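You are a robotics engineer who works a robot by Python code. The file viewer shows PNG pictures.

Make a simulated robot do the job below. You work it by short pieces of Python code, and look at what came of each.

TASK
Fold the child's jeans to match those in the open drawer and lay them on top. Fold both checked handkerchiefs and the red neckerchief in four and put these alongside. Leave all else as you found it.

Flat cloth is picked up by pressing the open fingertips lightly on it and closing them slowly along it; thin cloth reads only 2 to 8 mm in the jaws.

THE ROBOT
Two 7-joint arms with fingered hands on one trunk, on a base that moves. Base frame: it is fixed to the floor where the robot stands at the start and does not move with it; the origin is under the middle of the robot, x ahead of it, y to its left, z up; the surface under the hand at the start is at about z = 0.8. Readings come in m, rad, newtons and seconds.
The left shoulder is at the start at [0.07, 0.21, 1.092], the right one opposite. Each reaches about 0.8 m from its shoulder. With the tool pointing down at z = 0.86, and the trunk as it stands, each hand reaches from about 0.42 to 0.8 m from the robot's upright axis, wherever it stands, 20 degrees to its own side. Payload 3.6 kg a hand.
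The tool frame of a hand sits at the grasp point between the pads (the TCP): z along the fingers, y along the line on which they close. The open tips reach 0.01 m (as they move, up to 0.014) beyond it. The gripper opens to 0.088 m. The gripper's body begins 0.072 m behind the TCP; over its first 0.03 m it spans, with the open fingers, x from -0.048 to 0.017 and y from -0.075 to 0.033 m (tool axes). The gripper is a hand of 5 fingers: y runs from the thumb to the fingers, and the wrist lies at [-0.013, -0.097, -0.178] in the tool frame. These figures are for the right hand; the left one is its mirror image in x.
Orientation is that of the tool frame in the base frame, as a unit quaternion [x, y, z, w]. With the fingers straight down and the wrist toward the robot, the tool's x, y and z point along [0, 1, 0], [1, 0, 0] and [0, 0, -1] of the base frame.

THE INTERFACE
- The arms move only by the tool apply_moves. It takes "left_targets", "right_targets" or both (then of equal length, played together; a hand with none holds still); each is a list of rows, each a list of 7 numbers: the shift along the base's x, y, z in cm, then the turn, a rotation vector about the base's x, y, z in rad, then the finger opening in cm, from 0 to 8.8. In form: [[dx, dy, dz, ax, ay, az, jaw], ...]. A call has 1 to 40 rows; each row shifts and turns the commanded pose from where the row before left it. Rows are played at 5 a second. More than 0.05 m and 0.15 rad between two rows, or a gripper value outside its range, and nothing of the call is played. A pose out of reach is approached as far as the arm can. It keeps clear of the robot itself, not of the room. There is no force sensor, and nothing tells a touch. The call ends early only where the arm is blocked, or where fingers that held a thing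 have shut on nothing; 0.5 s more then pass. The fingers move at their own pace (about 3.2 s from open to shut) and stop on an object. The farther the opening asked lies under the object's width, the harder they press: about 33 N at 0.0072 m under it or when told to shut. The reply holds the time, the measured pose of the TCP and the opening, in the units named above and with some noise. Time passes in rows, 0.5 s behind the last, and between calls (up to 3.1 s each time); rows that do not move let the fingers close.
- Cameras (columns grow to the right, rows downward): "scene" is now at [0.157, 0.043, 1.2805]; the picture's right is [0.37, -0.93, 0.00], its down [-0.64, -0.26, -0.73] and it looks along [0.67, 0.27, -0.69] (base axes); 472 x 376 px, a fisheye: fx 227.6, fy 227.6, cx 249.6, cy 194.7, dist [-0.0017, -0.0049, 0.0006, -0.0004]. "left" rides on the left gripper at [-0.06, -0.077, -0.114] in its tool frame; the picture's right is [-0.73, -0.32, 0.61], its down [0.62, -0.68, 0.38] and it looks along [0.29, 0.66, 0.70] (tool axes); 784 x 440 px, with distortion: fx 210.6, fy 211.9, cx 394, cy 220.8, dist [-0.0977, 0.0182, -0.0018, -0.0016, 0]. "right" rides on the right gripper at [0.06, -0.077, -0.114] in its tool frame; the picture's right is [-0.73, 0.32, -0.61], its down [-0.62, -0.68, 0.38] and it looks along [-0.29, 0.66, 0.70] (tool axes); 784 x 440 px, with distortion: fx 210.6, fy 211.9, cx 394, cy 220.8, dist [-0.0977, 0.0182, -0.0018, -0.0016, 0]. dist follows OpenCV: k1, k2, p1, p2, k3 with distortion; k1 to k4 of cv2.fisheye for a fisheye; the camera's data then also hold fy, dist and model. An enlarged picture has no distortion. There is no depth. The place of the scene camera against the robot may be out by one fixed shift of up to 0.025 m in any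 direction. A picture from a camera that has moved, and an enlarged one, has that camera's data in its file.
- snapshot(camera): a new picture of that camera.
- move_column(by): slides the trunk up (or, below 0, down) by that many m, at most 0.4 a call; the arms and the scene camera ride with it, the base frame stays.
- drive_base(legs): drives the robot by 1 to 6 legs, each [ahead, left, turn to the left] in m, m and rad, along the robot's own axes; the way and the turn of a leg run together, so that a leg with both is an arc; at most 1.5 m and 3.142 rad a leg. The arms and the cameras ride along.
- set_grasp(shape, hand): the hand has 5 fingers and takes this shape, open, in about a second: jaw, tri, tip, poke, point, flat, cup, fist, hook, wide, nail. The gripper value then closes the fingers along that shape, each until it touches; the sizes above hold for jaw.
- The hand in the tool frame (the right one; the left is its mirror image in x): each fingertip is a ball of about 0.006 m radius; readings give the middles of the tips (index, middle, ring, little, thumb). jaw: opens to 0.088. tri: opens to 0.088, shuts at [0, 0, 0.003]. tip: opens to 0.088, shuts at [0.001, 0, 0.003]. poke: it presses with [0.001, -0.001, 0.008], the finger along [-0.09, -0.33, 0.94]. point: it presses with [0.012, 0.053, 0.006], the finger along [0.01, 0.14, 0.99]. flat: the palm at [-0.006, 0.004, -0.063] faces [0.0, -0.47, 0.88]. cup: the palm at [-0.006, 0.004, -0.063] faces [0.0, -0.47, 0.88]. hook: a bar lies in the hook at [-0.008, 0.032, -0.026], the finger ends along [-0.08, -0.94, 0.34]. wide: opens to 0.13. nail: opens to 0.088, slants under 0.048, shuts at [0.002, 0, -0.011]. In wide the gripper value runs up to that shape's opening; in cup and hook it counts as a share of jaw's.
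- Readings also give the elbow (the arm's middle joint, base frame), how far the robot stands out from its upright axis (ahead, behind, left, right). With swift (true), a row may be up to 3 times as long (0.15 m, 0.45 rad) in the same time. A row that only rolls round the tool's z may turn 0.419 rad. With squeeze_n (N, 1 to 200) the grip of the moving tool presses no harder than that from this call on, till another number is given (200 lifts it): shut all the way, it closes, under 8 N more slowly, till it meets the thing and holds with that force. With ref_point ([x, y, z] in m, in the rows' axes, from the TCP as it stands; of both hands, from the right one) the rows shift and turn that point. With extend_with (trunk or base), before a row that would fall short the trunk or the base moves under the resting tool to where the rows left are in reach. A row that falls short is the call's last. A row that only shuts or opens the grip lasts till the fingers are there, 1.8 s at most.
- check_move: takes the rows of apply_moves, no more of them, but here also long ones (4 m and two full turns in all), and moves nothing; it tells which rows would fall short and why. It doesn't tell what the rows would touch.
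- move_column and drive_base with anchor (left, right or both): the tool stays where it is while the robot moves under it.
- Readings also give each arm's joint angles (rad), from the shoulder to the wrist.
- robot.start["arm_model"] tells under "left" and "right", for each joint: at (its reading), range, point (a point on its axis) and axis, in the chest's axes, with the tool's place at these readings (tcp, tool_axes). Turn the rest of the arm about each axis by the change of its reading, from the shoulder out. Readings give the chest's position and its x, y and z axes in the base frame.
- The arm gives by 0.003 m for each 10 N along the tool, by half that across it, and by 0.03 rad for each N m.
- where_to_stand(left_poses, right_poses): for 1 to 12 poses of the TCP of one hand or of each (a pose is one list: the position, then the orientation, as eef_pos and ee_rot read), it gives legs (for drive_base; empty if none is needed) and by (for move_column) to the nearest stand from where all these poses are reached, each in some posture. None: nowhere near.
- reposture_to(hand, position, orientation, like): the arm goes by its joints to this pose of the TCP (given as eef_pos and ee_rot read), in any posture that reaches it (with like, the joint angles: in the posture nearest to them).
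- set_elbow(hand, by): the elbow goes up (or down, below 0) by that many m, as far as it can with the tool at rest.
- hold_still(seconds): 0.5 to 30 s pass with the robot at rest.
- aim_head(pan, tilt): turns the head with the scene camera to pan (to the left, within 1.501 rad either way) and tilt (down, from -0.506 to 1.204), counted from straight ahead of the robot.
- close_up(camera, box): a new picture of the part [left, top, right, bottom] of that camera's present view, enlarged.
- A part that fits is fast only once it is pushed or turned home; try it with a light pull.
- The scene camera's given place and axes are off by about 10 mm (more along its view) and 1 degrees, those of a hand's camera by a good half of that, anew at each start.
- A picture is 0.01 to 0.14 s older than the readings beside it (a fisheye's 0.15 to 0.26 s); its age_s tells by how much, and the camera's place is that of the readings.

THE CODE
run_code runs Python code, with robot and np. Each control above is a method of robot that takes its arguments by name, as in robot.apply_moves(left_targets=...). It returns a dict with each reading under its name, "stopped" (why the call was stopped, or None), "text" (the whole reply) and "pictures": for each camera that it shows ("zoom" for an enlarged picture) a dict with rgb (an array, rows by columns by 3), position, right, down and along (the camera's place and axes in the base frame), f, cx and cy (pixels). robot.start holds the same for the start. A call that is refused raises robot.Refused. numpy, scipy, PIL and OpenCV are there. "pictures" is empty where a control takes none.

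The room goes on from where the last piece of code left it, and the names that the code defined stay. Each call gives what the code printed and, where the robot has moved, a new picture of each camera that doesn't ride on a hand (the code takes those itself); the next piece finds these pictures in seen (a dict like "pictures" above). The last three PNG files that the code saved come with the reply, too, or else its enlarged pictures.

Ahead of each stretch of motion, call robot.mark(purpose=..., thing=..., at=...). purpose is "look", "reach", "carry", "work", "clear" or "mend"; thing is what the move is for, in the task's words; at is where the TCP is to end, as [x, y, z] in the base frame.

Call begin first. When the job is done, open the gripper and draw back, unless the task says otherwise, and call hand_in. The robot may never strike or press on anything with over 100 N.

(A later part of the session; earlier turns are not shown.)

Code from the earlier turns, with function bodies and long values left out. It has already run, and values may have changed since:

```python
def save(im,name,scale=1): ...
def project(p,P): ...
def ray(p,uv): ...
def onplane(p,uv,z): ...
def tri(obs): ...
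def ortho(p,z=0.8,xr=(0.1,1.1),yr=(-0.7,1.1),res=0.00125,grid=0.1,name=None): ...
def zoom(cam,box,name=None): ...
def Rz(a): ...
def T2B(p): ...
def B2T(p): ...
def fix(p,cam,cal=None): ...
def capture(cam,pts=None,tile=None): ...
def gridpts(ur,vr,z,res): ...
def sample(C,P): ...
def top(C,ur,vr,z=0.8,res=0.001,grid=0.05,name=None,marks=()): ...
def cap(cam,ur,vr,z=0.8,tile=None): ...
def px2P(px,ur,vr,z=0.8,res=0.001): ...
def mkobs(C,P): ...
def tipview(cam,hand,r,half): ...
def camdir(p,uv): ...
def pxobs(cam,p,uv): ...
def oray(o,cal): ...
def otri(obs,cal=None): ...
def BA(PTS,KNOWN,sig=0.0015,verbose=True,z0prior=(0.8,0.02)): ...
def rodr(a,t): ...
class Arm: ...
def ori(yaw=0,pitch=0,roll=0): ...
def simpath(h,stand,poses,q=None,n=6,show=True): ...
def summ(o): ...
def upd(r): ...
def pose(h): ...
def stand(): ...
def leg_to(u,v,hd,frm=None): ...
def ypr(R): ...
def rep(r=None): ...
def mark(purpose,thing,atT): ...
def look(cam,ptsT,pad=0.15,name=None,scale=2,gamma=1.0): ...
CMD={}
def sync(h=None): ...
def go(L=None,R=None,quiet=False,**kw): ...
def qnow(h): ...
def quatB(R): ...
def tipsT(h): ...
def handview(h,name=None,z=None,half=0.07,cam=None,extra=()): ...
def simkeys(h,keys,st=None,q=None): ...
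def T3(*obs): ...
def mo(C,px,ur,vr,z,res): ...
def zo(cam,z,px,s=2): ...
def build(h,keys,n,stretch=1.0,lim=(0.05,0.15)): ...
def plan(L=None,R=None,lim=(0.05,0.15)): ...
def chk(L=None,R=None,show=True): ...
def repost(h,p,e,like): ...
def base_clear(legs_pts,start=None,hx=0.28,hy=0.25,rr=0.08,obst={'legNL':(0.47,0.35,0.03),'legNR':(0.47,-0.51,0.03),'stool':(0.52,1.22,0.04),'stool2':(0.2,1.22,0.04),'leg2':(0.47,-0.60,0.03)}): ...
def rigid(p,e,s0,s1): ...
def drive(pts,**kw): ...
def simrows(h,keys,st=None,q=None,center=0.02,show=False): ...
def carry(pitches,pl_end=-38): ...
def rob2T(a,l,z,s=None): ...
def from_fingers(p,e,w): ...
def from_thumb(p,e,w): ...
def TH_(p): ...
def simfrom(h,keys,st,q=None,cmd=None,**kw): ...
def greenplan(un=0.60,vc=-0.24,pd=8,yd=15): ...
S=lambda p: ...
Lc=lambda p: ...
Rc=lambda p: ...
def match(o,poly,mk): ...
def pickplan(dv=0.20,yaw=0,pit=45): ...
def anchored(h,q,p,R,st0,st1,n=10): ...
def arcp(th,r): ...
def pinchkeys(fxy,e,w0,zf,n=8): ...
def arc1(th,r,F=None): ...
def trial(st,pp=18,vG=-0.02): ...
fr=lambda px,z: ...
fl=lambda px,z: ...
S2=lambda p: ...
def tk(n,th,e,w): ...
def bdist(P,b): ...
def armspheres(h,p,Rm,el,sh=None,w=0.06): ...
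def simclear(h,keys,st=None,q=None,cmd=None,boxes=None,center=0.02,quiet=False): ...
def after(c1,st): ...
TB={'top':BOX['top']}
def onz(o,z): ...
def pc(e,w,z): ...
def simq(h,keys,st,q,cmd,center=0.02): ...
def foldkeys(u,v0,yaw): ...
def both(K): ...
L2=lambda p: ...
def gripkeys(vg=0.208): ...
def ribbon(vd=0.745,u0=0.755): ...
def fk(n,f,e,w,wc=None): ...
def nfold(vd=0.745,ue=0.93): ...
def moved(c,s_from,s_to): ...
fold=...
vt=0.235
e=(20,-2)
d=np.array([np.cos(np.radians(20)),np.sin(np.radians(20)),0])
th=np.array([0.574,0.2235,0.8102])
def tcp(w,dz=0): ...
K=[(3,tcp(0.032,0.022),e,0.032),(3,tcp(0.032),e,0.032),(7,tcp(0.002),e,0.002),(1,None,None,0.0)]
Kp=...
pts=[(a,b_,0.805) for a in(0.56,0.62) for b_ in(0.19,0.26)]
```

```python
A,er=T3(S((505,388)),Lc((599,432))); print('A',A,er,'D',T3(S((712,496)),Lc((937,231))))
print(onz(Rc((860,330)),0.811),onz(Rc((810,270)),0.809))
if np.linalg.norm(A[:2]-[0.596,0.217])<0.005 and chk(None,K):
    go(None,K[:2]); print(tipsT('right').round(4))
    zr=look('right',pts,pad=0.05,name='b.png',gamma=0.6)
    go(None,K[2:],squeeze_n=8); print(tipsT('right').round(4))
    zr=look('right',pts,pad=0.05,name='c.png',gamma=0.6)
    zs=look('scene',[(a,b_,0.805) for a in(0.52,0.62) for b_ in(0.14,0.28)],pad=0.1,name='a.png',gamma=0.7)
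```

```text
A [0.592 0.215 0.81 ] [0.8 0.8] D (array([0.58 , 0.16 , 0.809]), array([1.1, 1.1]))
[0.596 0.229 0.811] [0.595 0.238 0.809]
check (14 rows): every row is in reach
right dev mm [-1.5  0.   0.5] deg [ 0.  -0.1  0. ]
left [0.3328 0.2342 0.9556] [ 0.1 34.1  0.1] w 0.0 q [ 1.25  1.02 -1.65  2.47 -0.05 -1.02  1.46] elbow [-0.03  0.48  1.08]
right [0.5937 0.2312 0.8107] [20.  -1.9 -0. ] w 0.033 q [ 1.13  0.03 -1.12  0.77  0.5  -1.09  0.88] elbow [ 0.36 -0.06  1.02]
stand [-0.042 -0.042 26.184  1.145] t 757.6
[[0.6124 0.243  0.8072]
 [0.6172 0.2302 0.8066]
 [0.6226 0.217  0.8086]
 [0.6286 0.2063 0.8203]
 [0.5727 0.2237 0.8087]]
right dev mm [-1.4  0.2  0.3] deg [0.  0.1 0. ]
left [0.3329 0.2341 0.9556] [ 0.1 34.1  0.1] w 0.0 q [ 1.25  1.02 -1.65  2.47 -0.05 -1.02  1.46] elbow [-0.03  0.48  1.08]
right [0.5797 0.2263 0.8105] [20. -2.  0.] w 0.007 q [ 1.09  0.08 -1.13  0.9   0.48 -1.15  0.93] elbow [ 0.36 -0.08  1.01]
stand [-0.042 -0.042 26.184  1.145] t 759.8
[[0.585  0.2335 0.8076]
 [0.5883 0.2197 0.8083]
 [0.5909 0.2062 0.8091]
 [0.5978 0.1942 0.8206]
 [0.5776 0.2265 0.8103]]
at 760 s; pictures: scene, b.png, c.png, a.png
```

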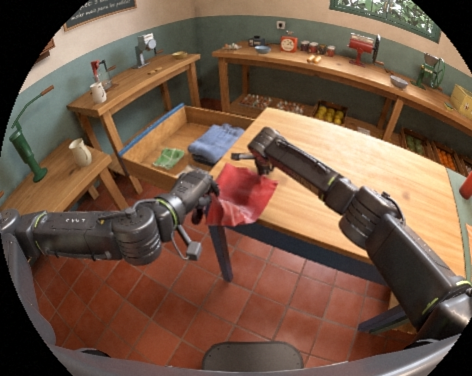

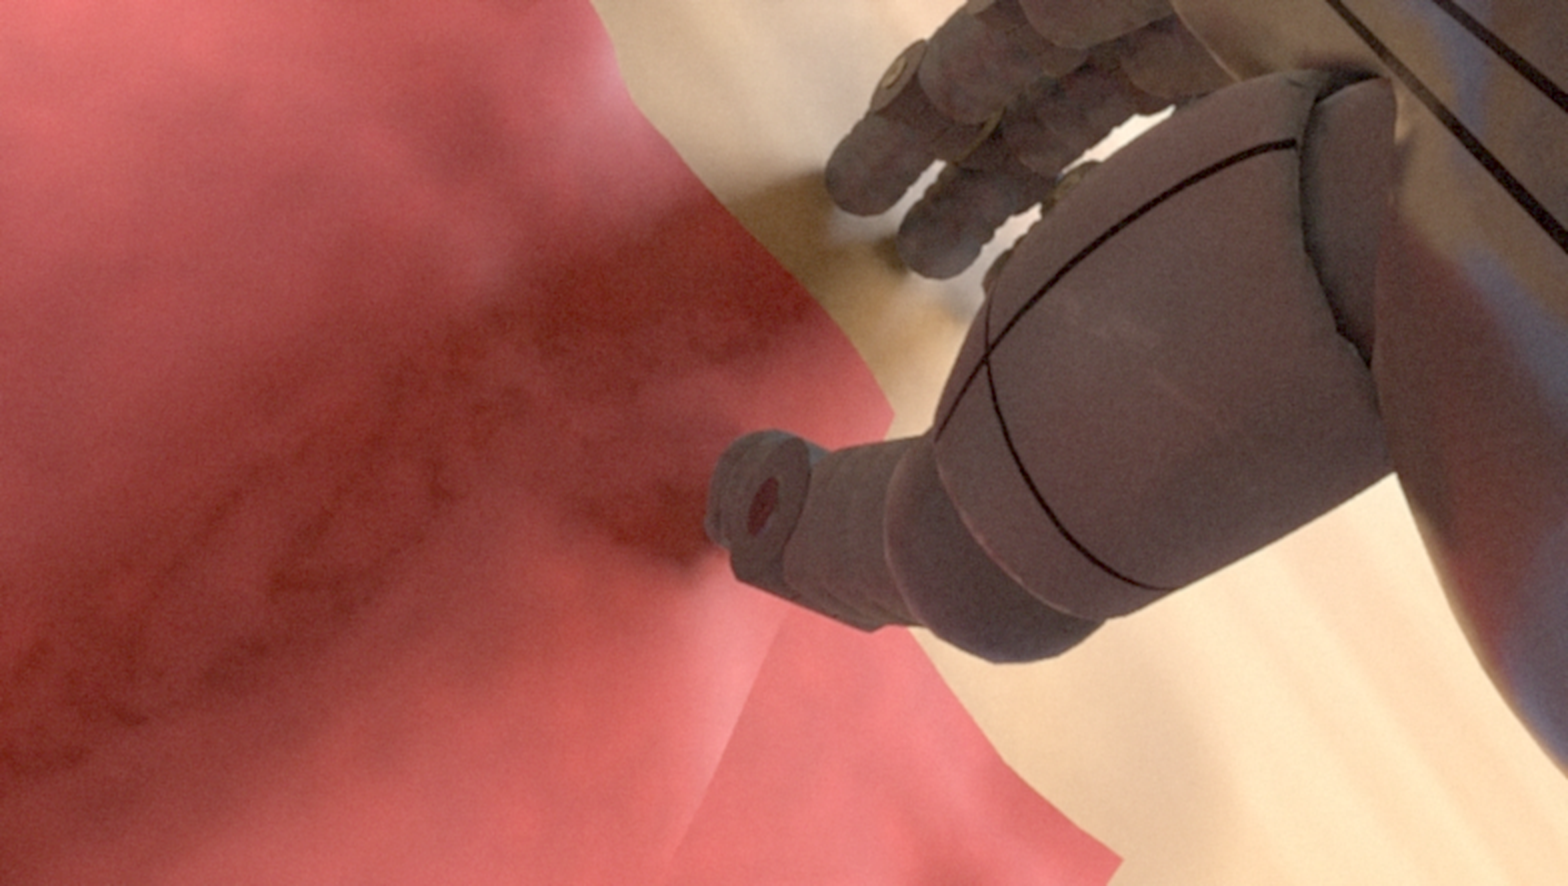

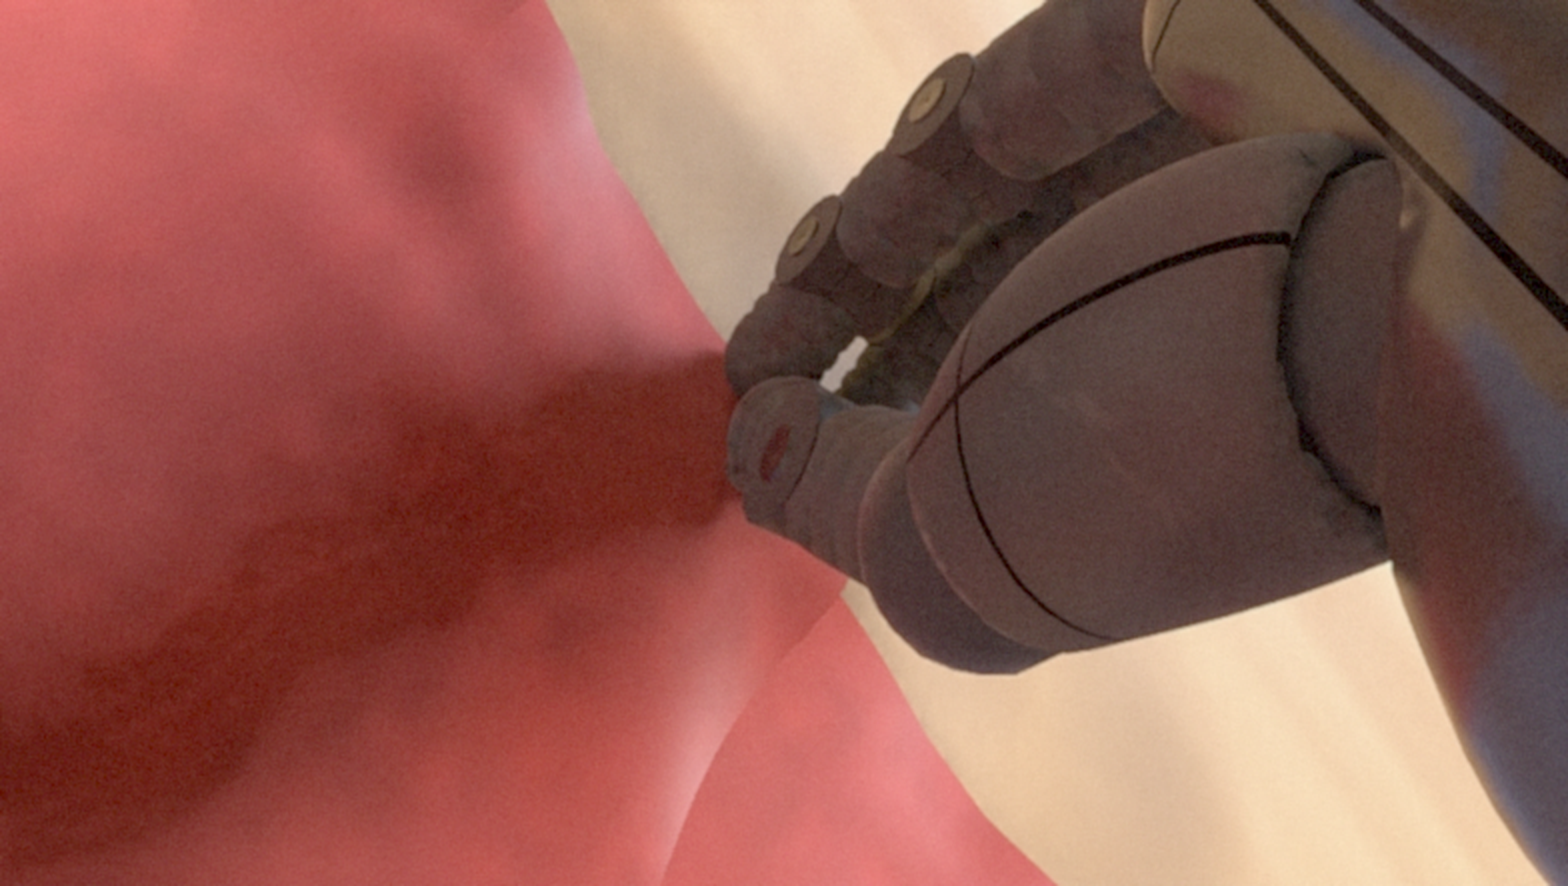

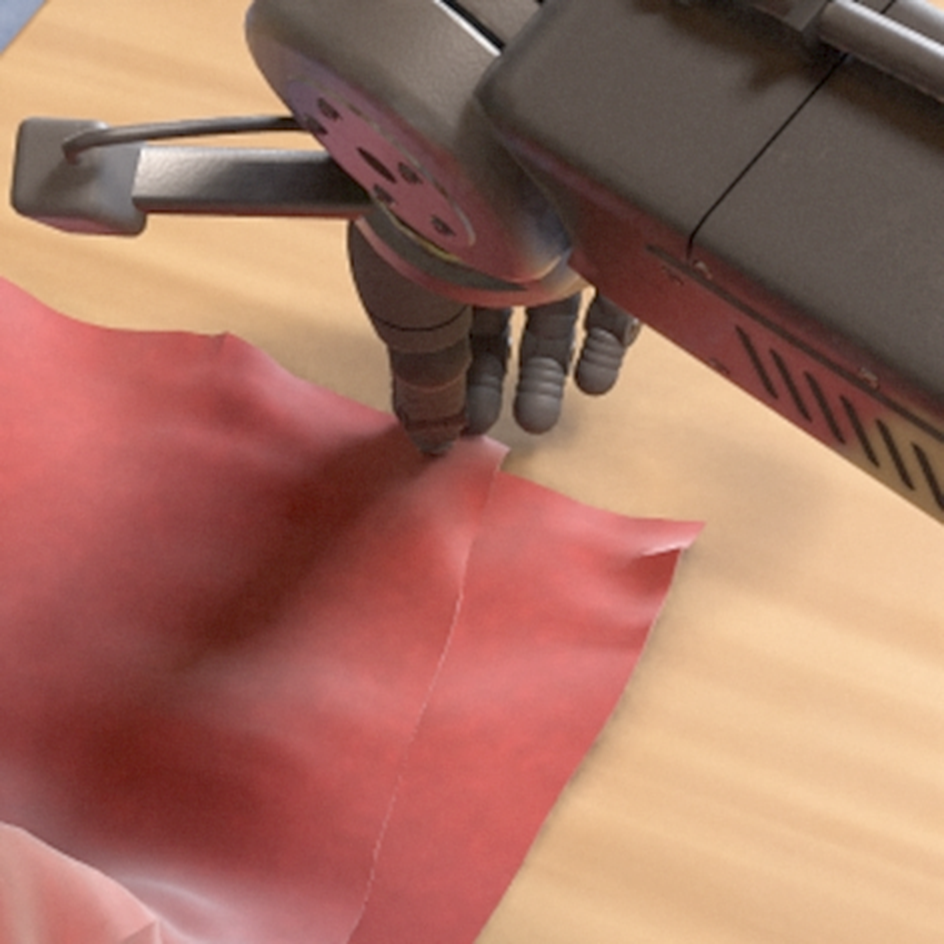

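```python
p0=CMD['right'][0].copy()
K=[(3,tuple(p0+[0.001,-0.006,0.016]),e,0.0)]
mark('mend','red neckerchief (align the layers)',p0+[0,-0.055,0.01])
go(None,K); print(tipsT('right').round(4))
zr=look('right',[(a,b_,0.805) for a in(0.54,0.62) for b_ in(0.16,0.27)],pad=0.05,name='c.png',gamma=0.6)
zs=look('scene',[(a,b_,0.805) for a in(0.52,0.62) for b_ in(0.14,0.28)],pad=0.1,name='a.png',gamma=0.7)
```

```text
right dev mm [-1.3  0.7 -0.1] deg [0.  0.1 0. ]
TEXT clock: 761.1
left_eef_pos: [0.2391, 0.3295, 0.9555]
left_ee_rot: [0.555, 0.778, 0.239, 0.17]
left_width: 0.0
left_shape: jaw
left_fingertips: [[-0.006, 0.0057, 0.0037], [0.0103, 0.0048, 0.0024], [0.0233, -0.0006, 0.0001], [0.0361, 0.0023, -0.01], [0.0, -0.0029, 0.001]]
left_joint angles: [1.248, 1.023, -1.648, 2.47, -0.047, -1.021, 1.464]
left_elbow: [-0.178, 0.442, 1.085]
right_eef_pos: [0.4779, 0.397, 0.8261]
right_ee_rot: [0.431, 0.902, -0.016, -0.008]
right_width: 0.0
right_shape: jaw
right_fingertips: [[0.0049, 0.0049, 0.0038], [-0.009, 0.0034, 0.0035], [-0.0231, 0.0015, 0.0003], [-0.0367, 0.0042, -0.0095], [0.0001, -0.0034, 0.0029]]
right_joint angles: [1.1, 0.115, -1.117, 0.969, 0.49, -1.201, 0.925]
right_elbow: [0.375, 0.037, 1.017]
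right joints allow a turn about the tool's z of: [0.698, -1.047]
trunk travel left (down, up): [-0.681, 0.259]
robot x, y, heading: [-0.0259, -0.0534, 0.787]
stands out: [0.72, 0.27, 0.52, 0.3]
chest position: [-0.0264, -0.0509, 1.1453]
chest axes: [[0.7083, 0.7059, -0.0031], [-0.7059, 0.7083, -0.0009], [0.0016, 0.0028, 1.0]]
head pan, tilt: [0.002, 0.85]
stopped in row 3 (right hand): the held thing left the tool; the commanded pose is now the measured one
STOPPED stopped in row 3 (right hand): the held thing left the tool; the commanded pose is now the measured one
left [0.333  0.2342 0.9555] [ 0.1 34.1  0.1] w 0.0 q [ 1.25  1.02 -1.65  2.47 -0.05 -1.02  1.46] elbow [-0.03  0.48  1.08]
right [0.5808 0.2207 0.8261] [20. -2.  0.] w 0.0 q [ 1.1   0.12 -1.12  0.97  0.49 -1.2   0.92] elbow [ 0.37 -0.09  1.02]
stand [-0.042 -0.042 26.184  1.145] t 761.1
[[0.5836 0.227  0.8221]
 [0.5869 0.2134 0.8225]
 [0.5901 0.1995 0.8257]
 [0.5976 0.1878 0.8354]
 [0.5774 0.2196 0.8233]]
at 761 s; pictures: scene, c.png, a.png
```

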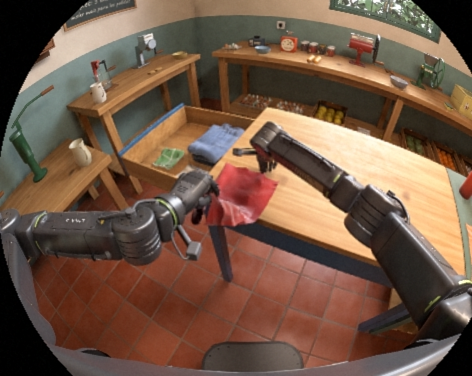

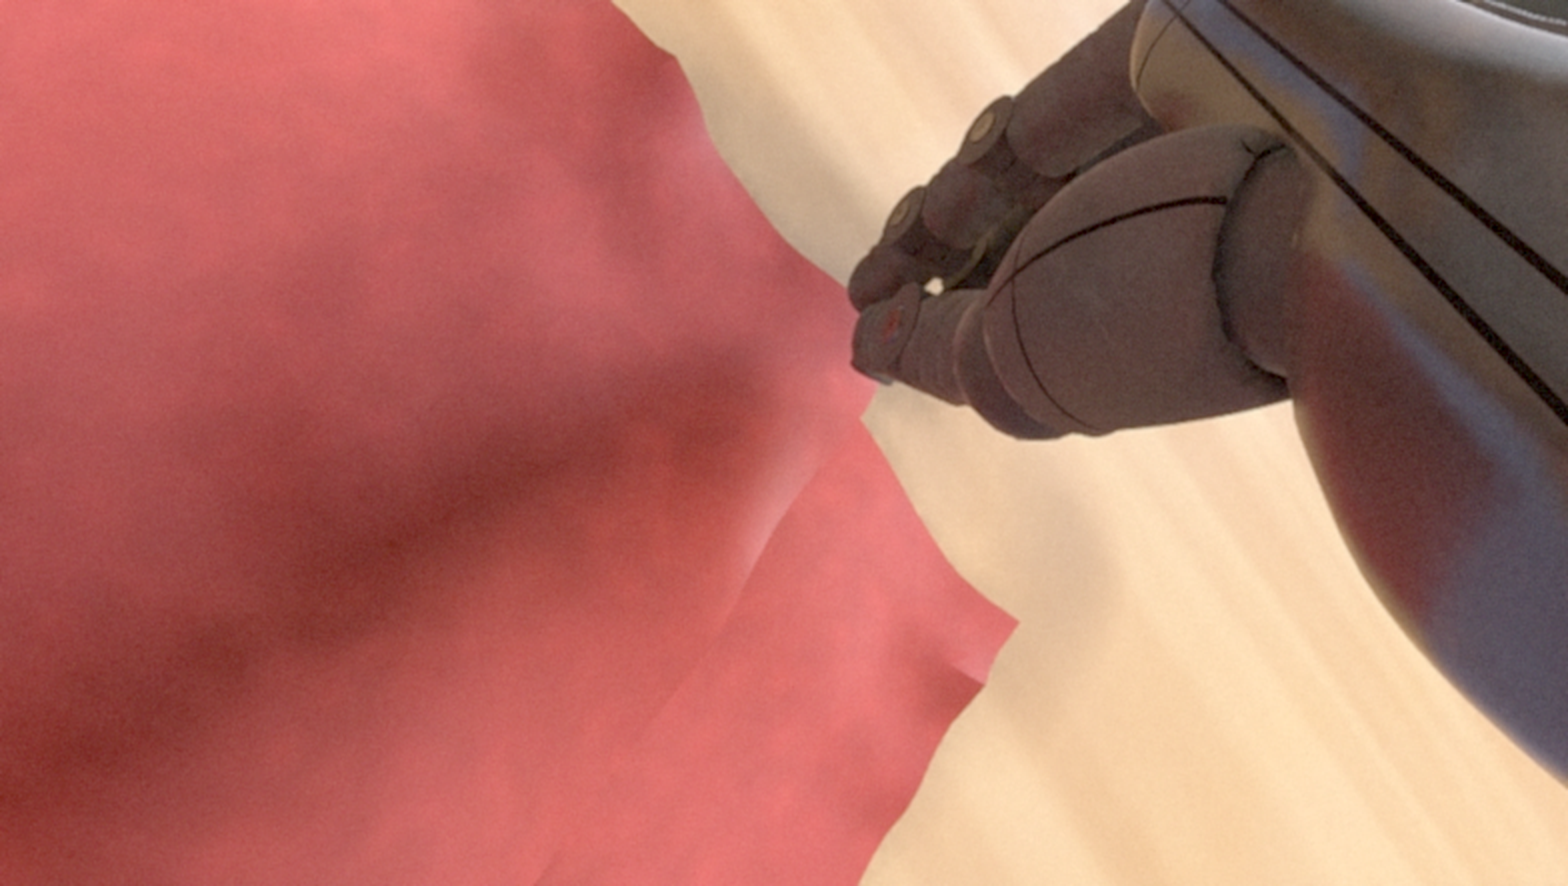

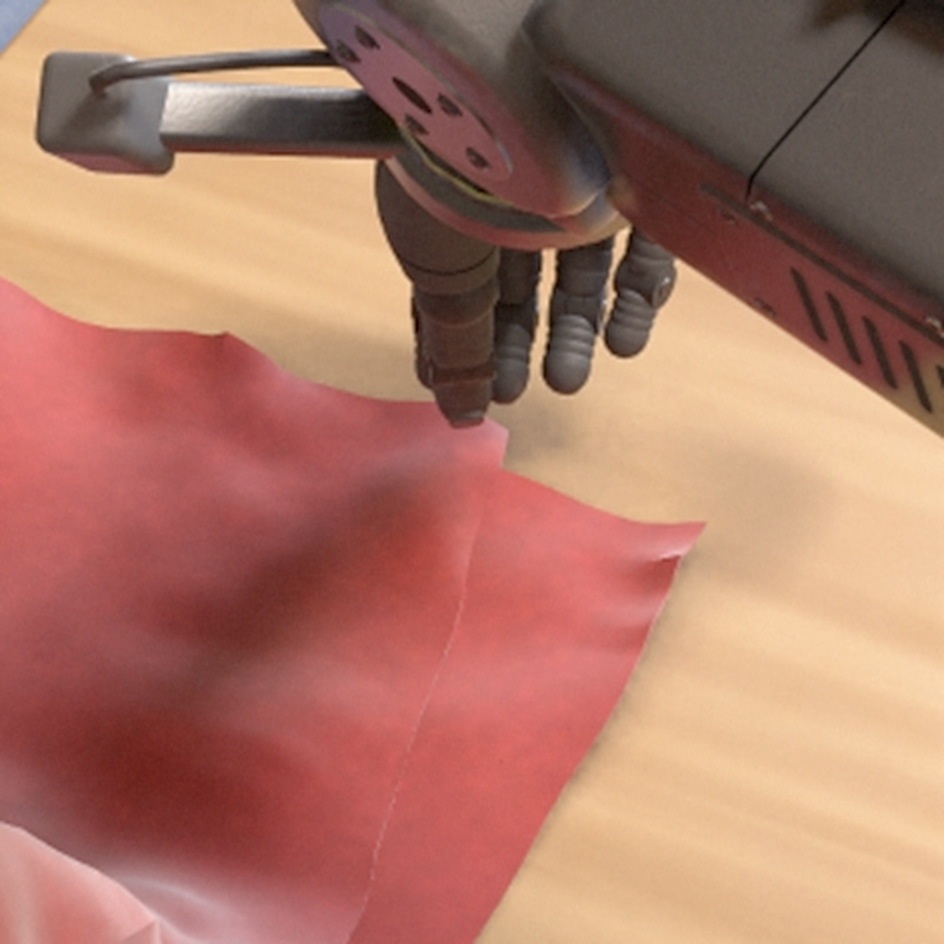

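```python
sync(); CMD['right'][2]=0.0
pts=[(a,b_,c) for a in(0.42,0.60) for b_ in(0.26,0.37) for c in (0.8,0.83)]
zr=look('right',pts,pad=0.02,name='c.png',gamma=0.6)
zs=look('scene',[(a,b_,0.805) for a in(0.40,0.62) for b_ in(0.14,0.38)],pad=0.02,name='a.png',gamma=0.7)
for yw,pt in [(50,25),(60,30),(70,35),(60,38)]:
    e=(yw,pt)
    K=[(5,(0.56,0.30,0.86),e,0.0),tk(3,(0.55,0.335,0.816),e,0.0),tk(6,(0.546,0.278,0.813),e,0.0),tk(8,(0.54,0.17,0.812),e,0.0)]
    print(e,end=' '); simclear('right',K,boxes=TB)
```

```text
(50, 25) right [-0.04 -0.04 26.18  1.15] err 0.000 margin 0.27 j6 q6 -1.15..-0.49 q [ 0.83  0.57 -1.18  1.57  0.2  -0.63  0.9 ] el [ 0.36 -0.24  0.97] {'top': (0.029, 'thumb', 28)}
(60, 30) right [-0.04 -0.04 26.18  1.15] err 0.000 margin 0.27 j6 q6 -1.15..-0.25 q [ 0.8   0.61 -1.16  1.52  0.36 -0.37  0.66] el [ 0.36 -0.25  0.97] {'top': (0.027, 'thumb', 28)}
(70, 35) right [-0.04 -0.04 26.18  1.15] err 0.000 margin 0.27 j6 q6 -1.15..0.15 q [ 0.93  0.65 -1.36  1.42  0.86 -0.06  0.25] el [ 0.38 -0.26  0.99] {'top': (0.025, 'thumb', 44)}
(60, 38) right [-0.04 -0.04 26.18  1.15] err 0.000 margin 0.27 j6 q6 -1.15..-0.13 q [ 0.69  0.6  -1.07  1.51  0.04 -0.23  0.87] el [ 0.34 -0.26  0.95] {'top': (0.023, 'thumb', 38)}
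at 761 s; pictures: c.png, a.png
```

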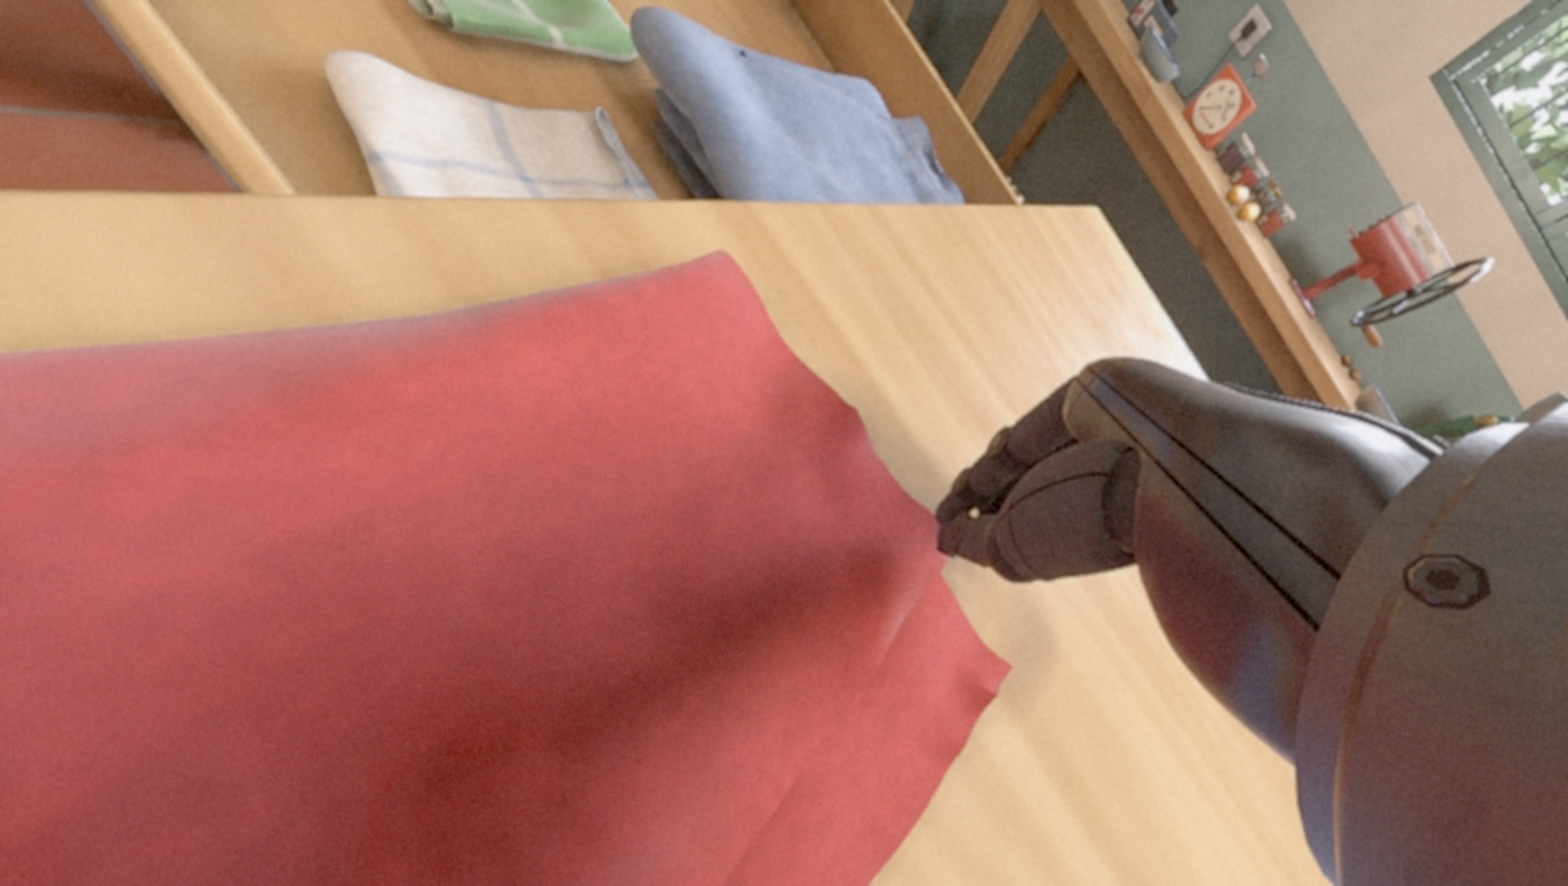

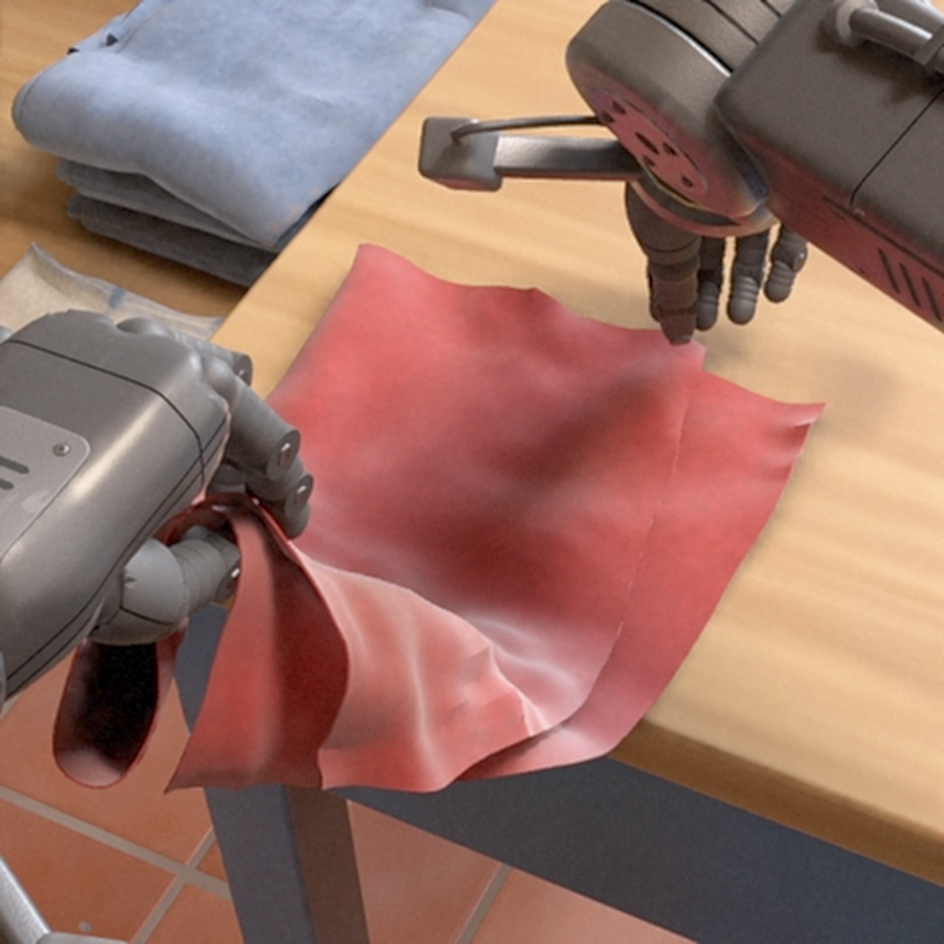

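```python
sp=[(360,244),(385,247),(410,262),(440,280),(480,287),(533,288),(560,305),(600,324),(650,330)]
for p in [(724,251),(745,275),(770,320),(800,360),(857,410),(890,472)]: print(p,match(Rc(p),sp,S))
for p in [(330,305),(300,355),(272,397)]: print('spine',p,onz(S(p),0.812),onz(S(p),0.82))
for p in [(560,292),(400,318),(200,340),(0,355)]: print('spineR',p,onz(Rc(p),0.812),onz(Rc(p),0.82))
print('A',onz(S((706,346)),0.808),'D',onz(S((826,404)),0.807))
```

```text
(724, 251) (array([0.576, 0.355, 0.809]), array([0.5, 0.5]))
(745, 275) (array([0.577, 0.344, 0.81 ]), array([0., 0.]))
(770, 320) (array([0.58 , 0.33 , 0.802]), array([0.1, 0.1]))
(800, 360) (array([0.583, 0.312, 0.799]), array([0.3, 0.3]))
(857, 410) (array([0.591, 0.284, 0.798]), array([0., 0.]))
(890, 472) (array([0.59 , 0.255, 0.793]), array([0., 0.]))
spine (330, 305) [0.537 0.346 0.812] [0.53  0.341 0.82 ]
spine (300, 355) [0.509 0.342 0.812] [0.502 0.337 0.82 ]
spine (272, 397) [0.486 0.34  0.812] [0.479 0.335 0.82 ]
spineR (560, 292) [0.525 0.344 0.812] [0.524 0.338 0.82 ]
spineR (400, 318) [0.497 0.342 0.812] [0.497 0.336 0.82 ]
spineR (200, 340) [0.474 0.342 0.812] [0.475 0.336 0.82 ]
spineR (0, 355) [0.459 0.343 0.812] [0.461 0.337 0.82 ]
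A [0.582 0.209 0.808] D [0.573 0.157 0.807]
at 761 s; pictures: none, as the robot has not moved
```

```python
e=(50,22)
def tk0(n,th,e): return (n,np.array(th)-ori(*e)@np.array([0,-0.0034,0.003]),e,0.0)
K=[(4,(0.555,0.30,0.85),(42,17),0.0),tk0(2,(0.543,0.339,0.835),e),tk0(2,(0.542,0.339,0.8135),e),tk0(5,(0.540,0.305,0.812),e)]
simclear('right',K,boxes=TB)
if chk(None,K):
    mark('mend','red neckerchief (align the layers)',K[-1][1])
    go(None,K); print(tipsT('right').round(4))
    zr=look('right',[(a,b_,0.805) for a in(0.48,0.60) for b_ in(0.17,0.37)],pad=0.02,name='c.png',gamma=0.6)
    zs=look('scene',[(a,b_,0.805) for a in(0.40,0.62) for b_ in(0.14,0.38)],pad=0.02,name='a.png',gamma=0.7)
    zl=look('left',[(a,b_,0.805) for a in(0.46,0.62) for b_ in(0.14,0.26)],pad=0.05,name='b.png',gamma=0.7)
```

```text
right [-0.04 -0.04 26.18  1.15] err 0.000 margin 0.28 j6 q6 -1.14..-0.54 q [ 1.    0.12 -1.25  1.04  0.28 -0.61  0.84] el [ 0.35 -0.09  0.99] {'top': (0.03, 'thumb', 10)}
check (13 rows): every row is in reach
right dev mm [-0.2 -0.2 -0.3] deg [ 0.2 -0.3 -0.2]
left [0.3329 0.2341 0.9555] [ 0.1 34.1  0.1] w 0.0 q [ 1.25  1.02 -1.65  2.47 -0.05 -1.02  1.46] elbow [-0.03  0.48  1.08]
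right [0.5411 0.3064 0.8158] [49.9 22.3 -0.2] w 0.0 q [ 0.98  0.13 -1.22  1.08  0.25 -0.63  0.83] elbow [ 0.35 -0.1   0.98]
stand [-0.042 -0.042 26.184  1.145] t 764.3
[[0.5398 0.3148 0.8142]
 [0.5501 0.3026 0.814 ]
 [0.558  0.2913 0.8152]
 [0.5664 0.2805 0.825 ]
 [0.5433 0.306  0.8141]]
at 768 s; pictures: scene, c.png, a.png, b.png
```

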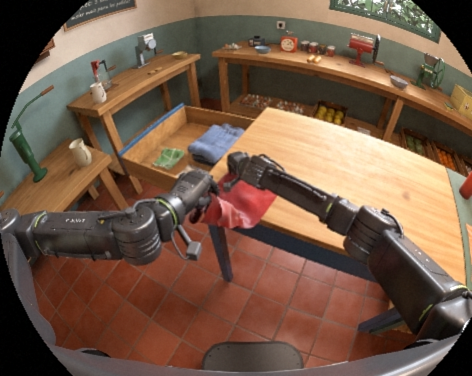

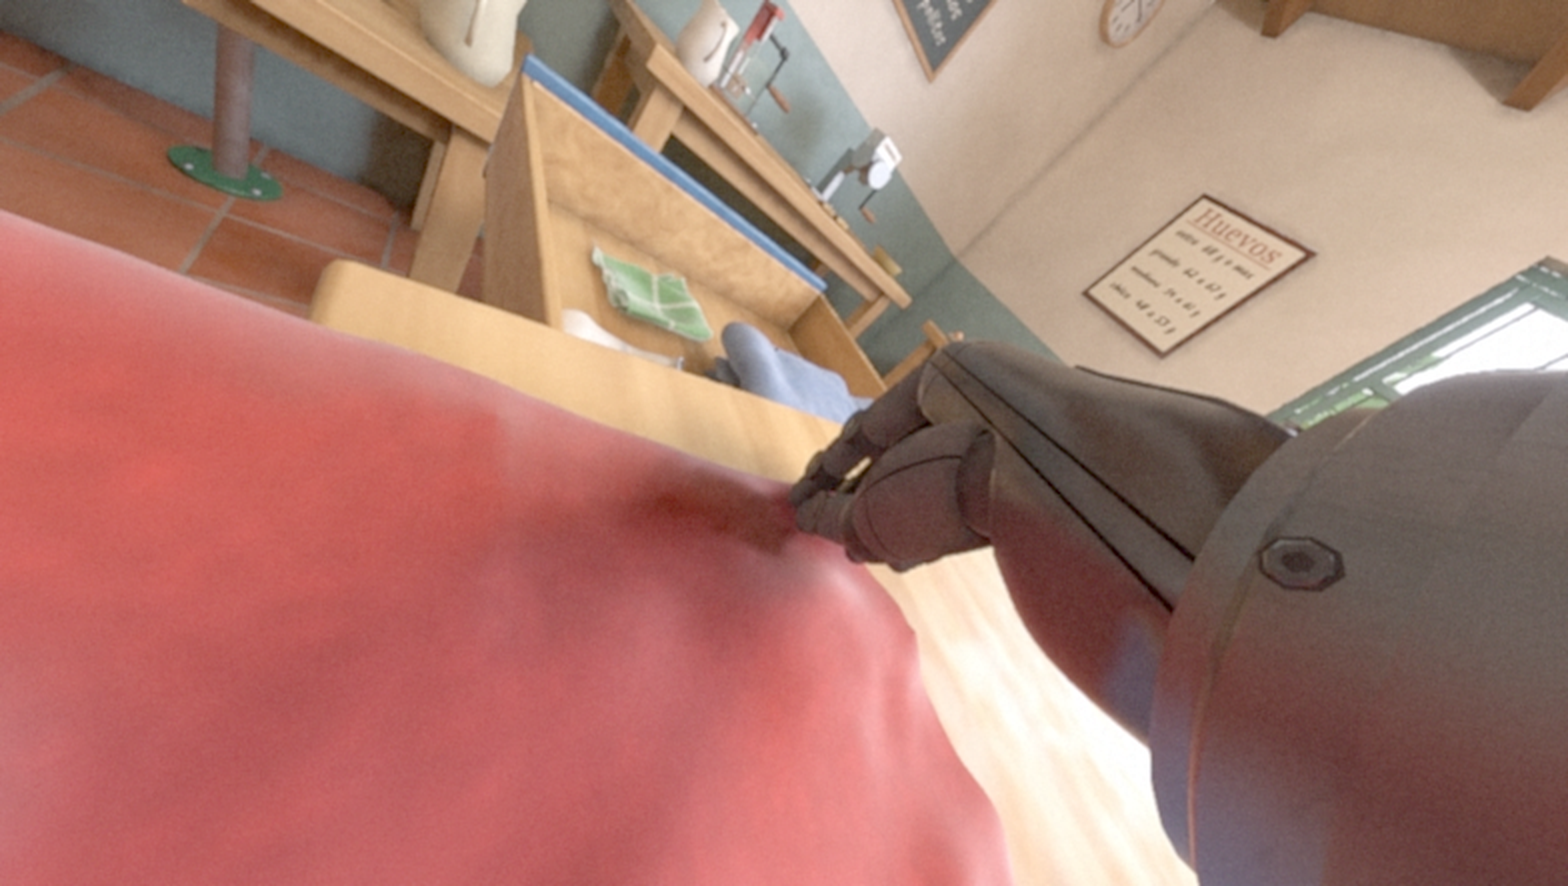

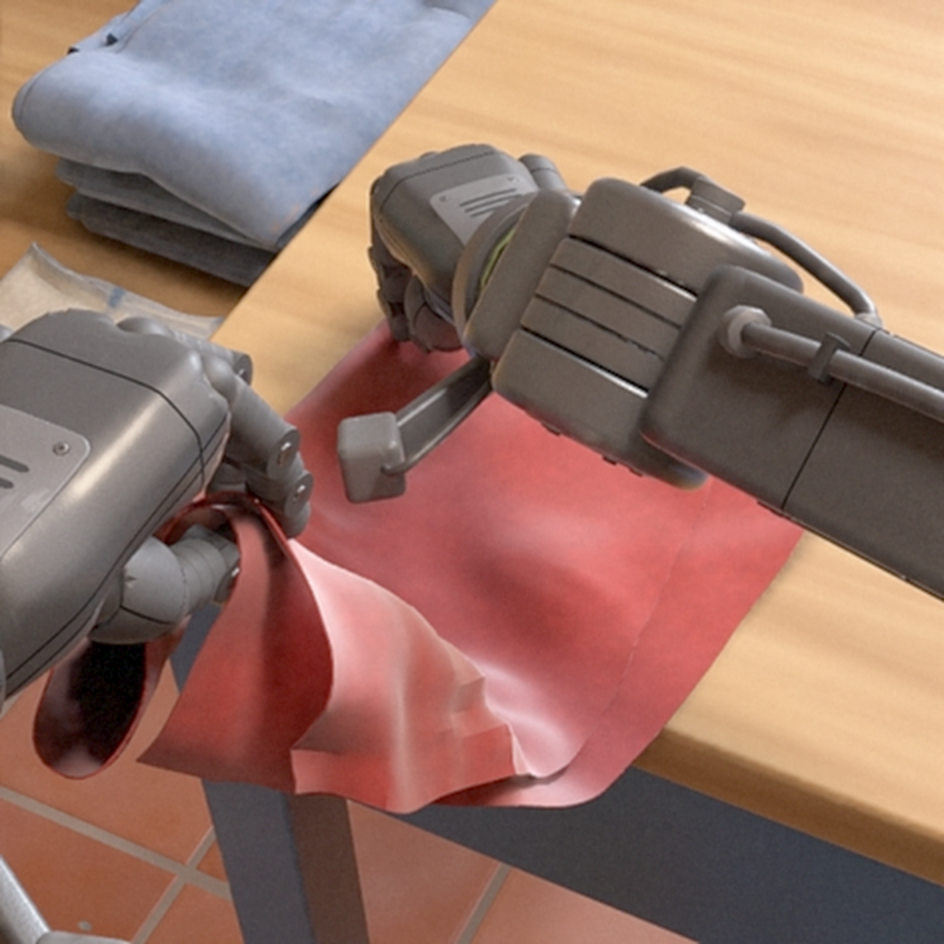

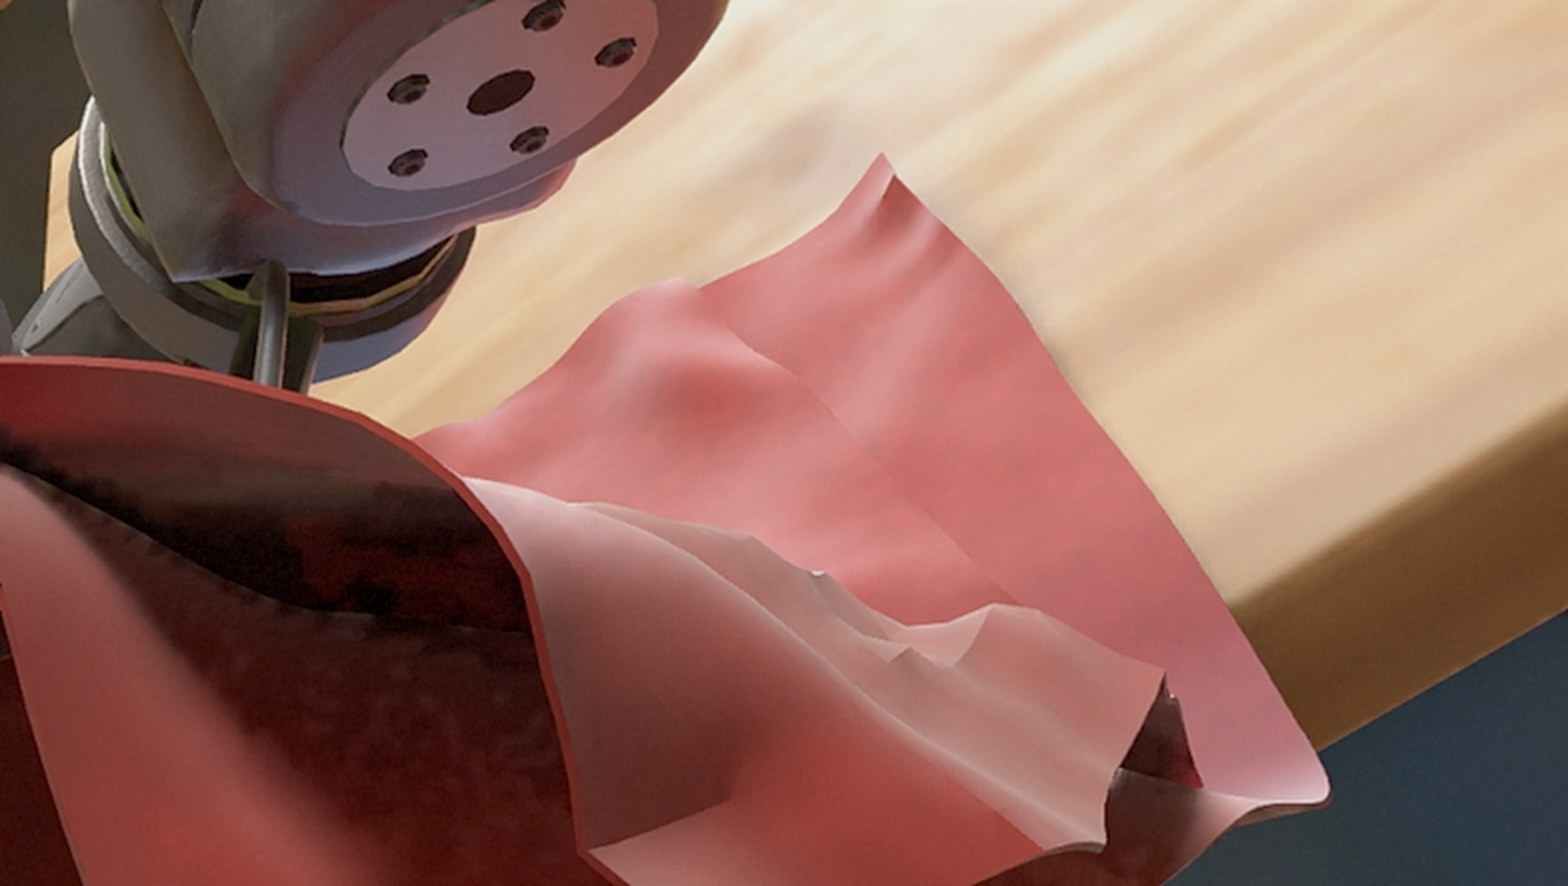

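```python
print('A',onz(Lc((692,283)),0.808),'D',onz(Lc((882,152)),0.808))
for p in [(1010,603),(850,430),(1230,603),(1330,795)]: print(p,onz(Lc(p),0.804))
print('bend Bo',T3(S((588,802)),Lc((1330,795))),'bend T',T3(S((515,778)),Lc((1165,670))),T3(S((535,778)),Lc((1200,785))))
print('B',onz(S((137,765)),0.915))
```

```text
A [0.561 0.187 0.808] D [0.559 0.143 0.808]
(1010, 603) [0.44  0.179 0.804]
(850, 430) [0.495 0.181 0.804]
(1230, 603) [0.419 0.157 0.804]
(1330, 795) [0.388 0.165 0.804]
bend Bo (array([0.38 , 0.164, 0.811]), array([1.8, 1.8])) bend T (array([0.343, 0.169, 0.871]), array([2., 2.])) (array([0.364, 0.174, 0.837]), array([1.2, 1.2]))
B [0.279 0.24  0.915]
at 768 s; pictures: none, as the robot has not moved
```

```python
p=pose('left')[0]
box=[p+[a,b_,c] for a in(-0.03,0.015) for b_ in(-0.03,0.02) for c in(-0.02,0.025)]
zl=look('left',box,pad=0.0,name='b.png',gamma=0.55)
box=[p+[a,b_,c] for a in(-0.06,0.02) for b_ in(-0.04,0.05) for c in(-0.04,0.025)]
zs=look('scene',box,pad=0.0,name='a.png',gamma=0.55)
print(tipsT('left').round(4))
```

```text
[[0.3397 0.2282 0.9556]
 [0.3382 0.2445 0.9562]
 [0.3325 0.2574 0.9551]
 [0.3292 0.2702 0.9651]
 [0.3311 0.2341 0.953 ]]
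at 773 s; pictures: b.png, a.png
```

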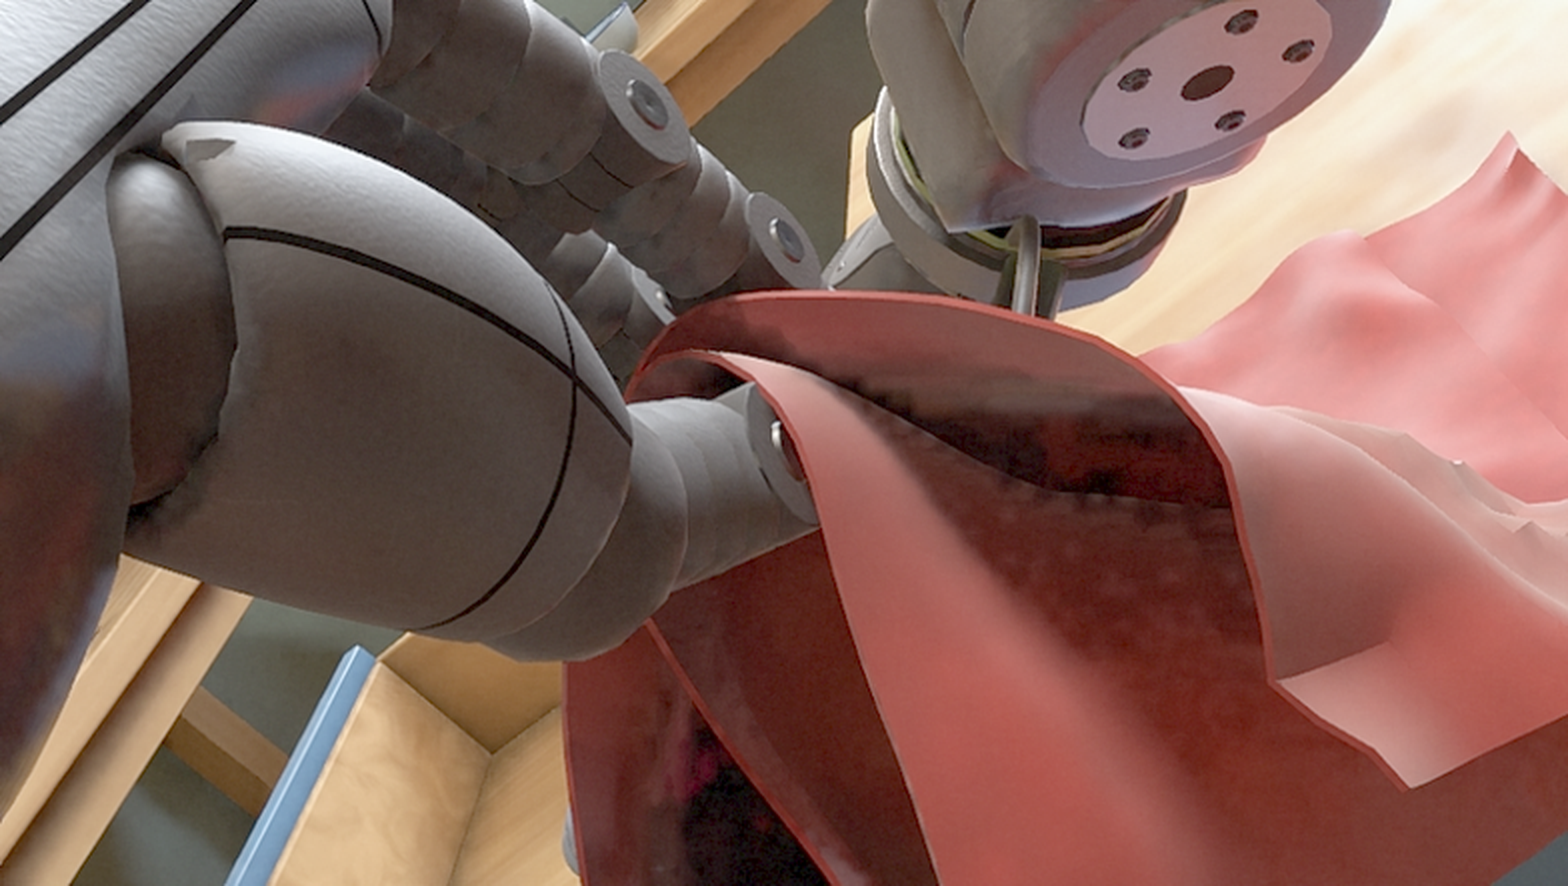

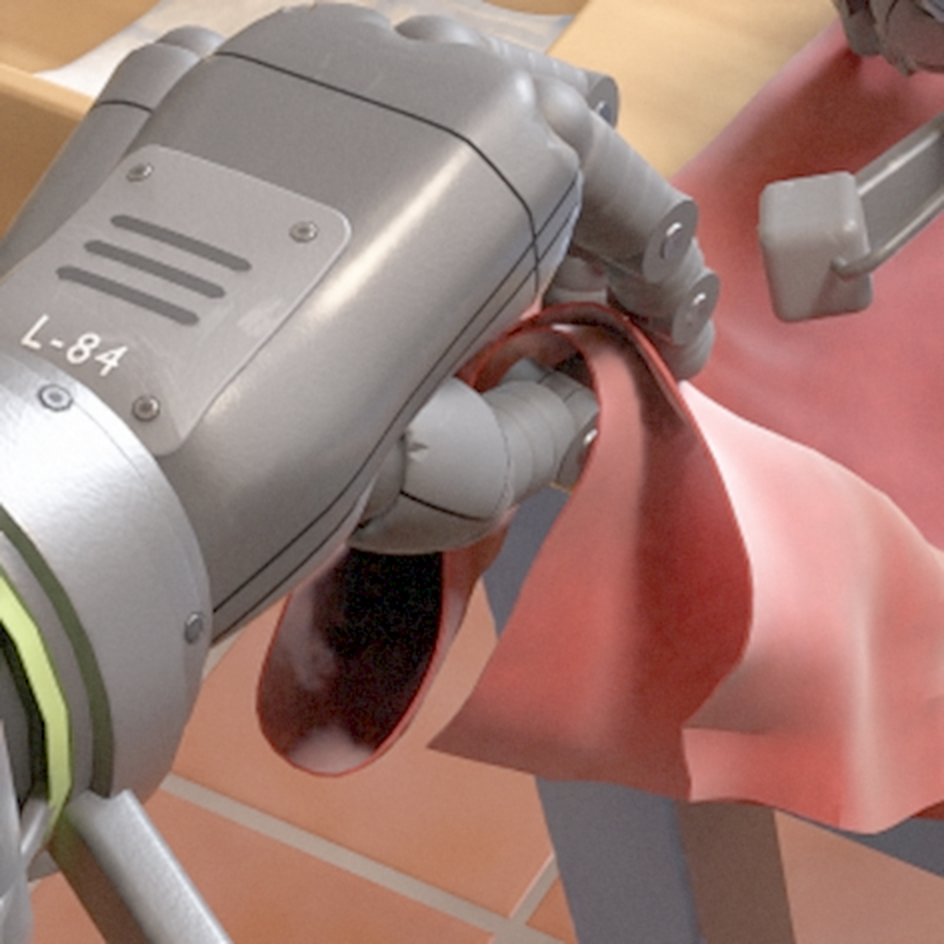

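```python
e=(52,23); vt=0.235
R1=[tk0(2,(0.538,0.29,0.83),e),tk0(2,(0.532,0.24,0.826),e),tk0(2,(0.53,0.235,0.807),e)]
L2=[(7,(0.335,vt,0.865),(0,46),None)]; R2=[tk0(7,(0.612,0.235,0.807),e)]
q,c=simclear('right',R1+R2+[tk0(3,(0.645,0.235,0.807),e)],boxes=TB)
simclear('left',L2+[(4,(0.344,vt,0.806),(0,52),None)],boxes=TB)
if chk(None,R1+R2):
    mark('mend','red neckerchief (lay it flat to regrip)',R2[-1][1])
    go(None,R1,quiet=True); go(L2,R2)
    zs=look('scene',[(a,b_,0.805) for a in(0.30,0.68) for b_ in(0.12,0.36)],pad=0.02,name='a.png',gamma=0.7)
    pl=robot.snapshot(camera='left')['pictures']['left']; save(pl['rgb'],'b.png',2)
```

```text
right [-0.04 -0.04 26.18  1.15] err 0.000 margin 0.56 j2 q6 -0.68..-0.23 q [ 1.18  0.22 -1.53  0.72  1.03 -0.23  0.35] el [ 0.38 -0.11  1.03] {'top': (0.025, 'thumb', 15)}
left [-0.04 -0.04 26.18  1.15] err 0.000 margin 0.07 j4 q6 -0.99..-0.90 q [ 0.69  0.86 -1.64  1.95 -1.18 -0.91  2.08] el [-0.04  0.43  0.97] {}
check (13 rows): every row is in reach
left dev mm [0.4 0.2 0.3] deg [-0.   0.1 -0.1]
right dev mm [-0.4 -0.3 -0.3] deg [ 0.2 -0.1 -0.1]
left [0.3354 0.2352 0.8653] [-0.1 45.9 -0. ] w 0.0 q [ 0.88  0.97 -1.69  2.22 -0.8  -0.92  1.82] elbow [-0.04  0.46  1.02]
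right [0.6128 0.2363 0.8108] [51.9 23.2  0. ] w 0.0 q [ 1.06  0.31 -1.32  1.01  0.57 -0.39  0.62] elbow [ 0.38 -0.14  1.  ]
stand [-0.042 -0.042 26.184  1.146] t 779.5
at 779 s; pictures: scene, a.png, b.png
```

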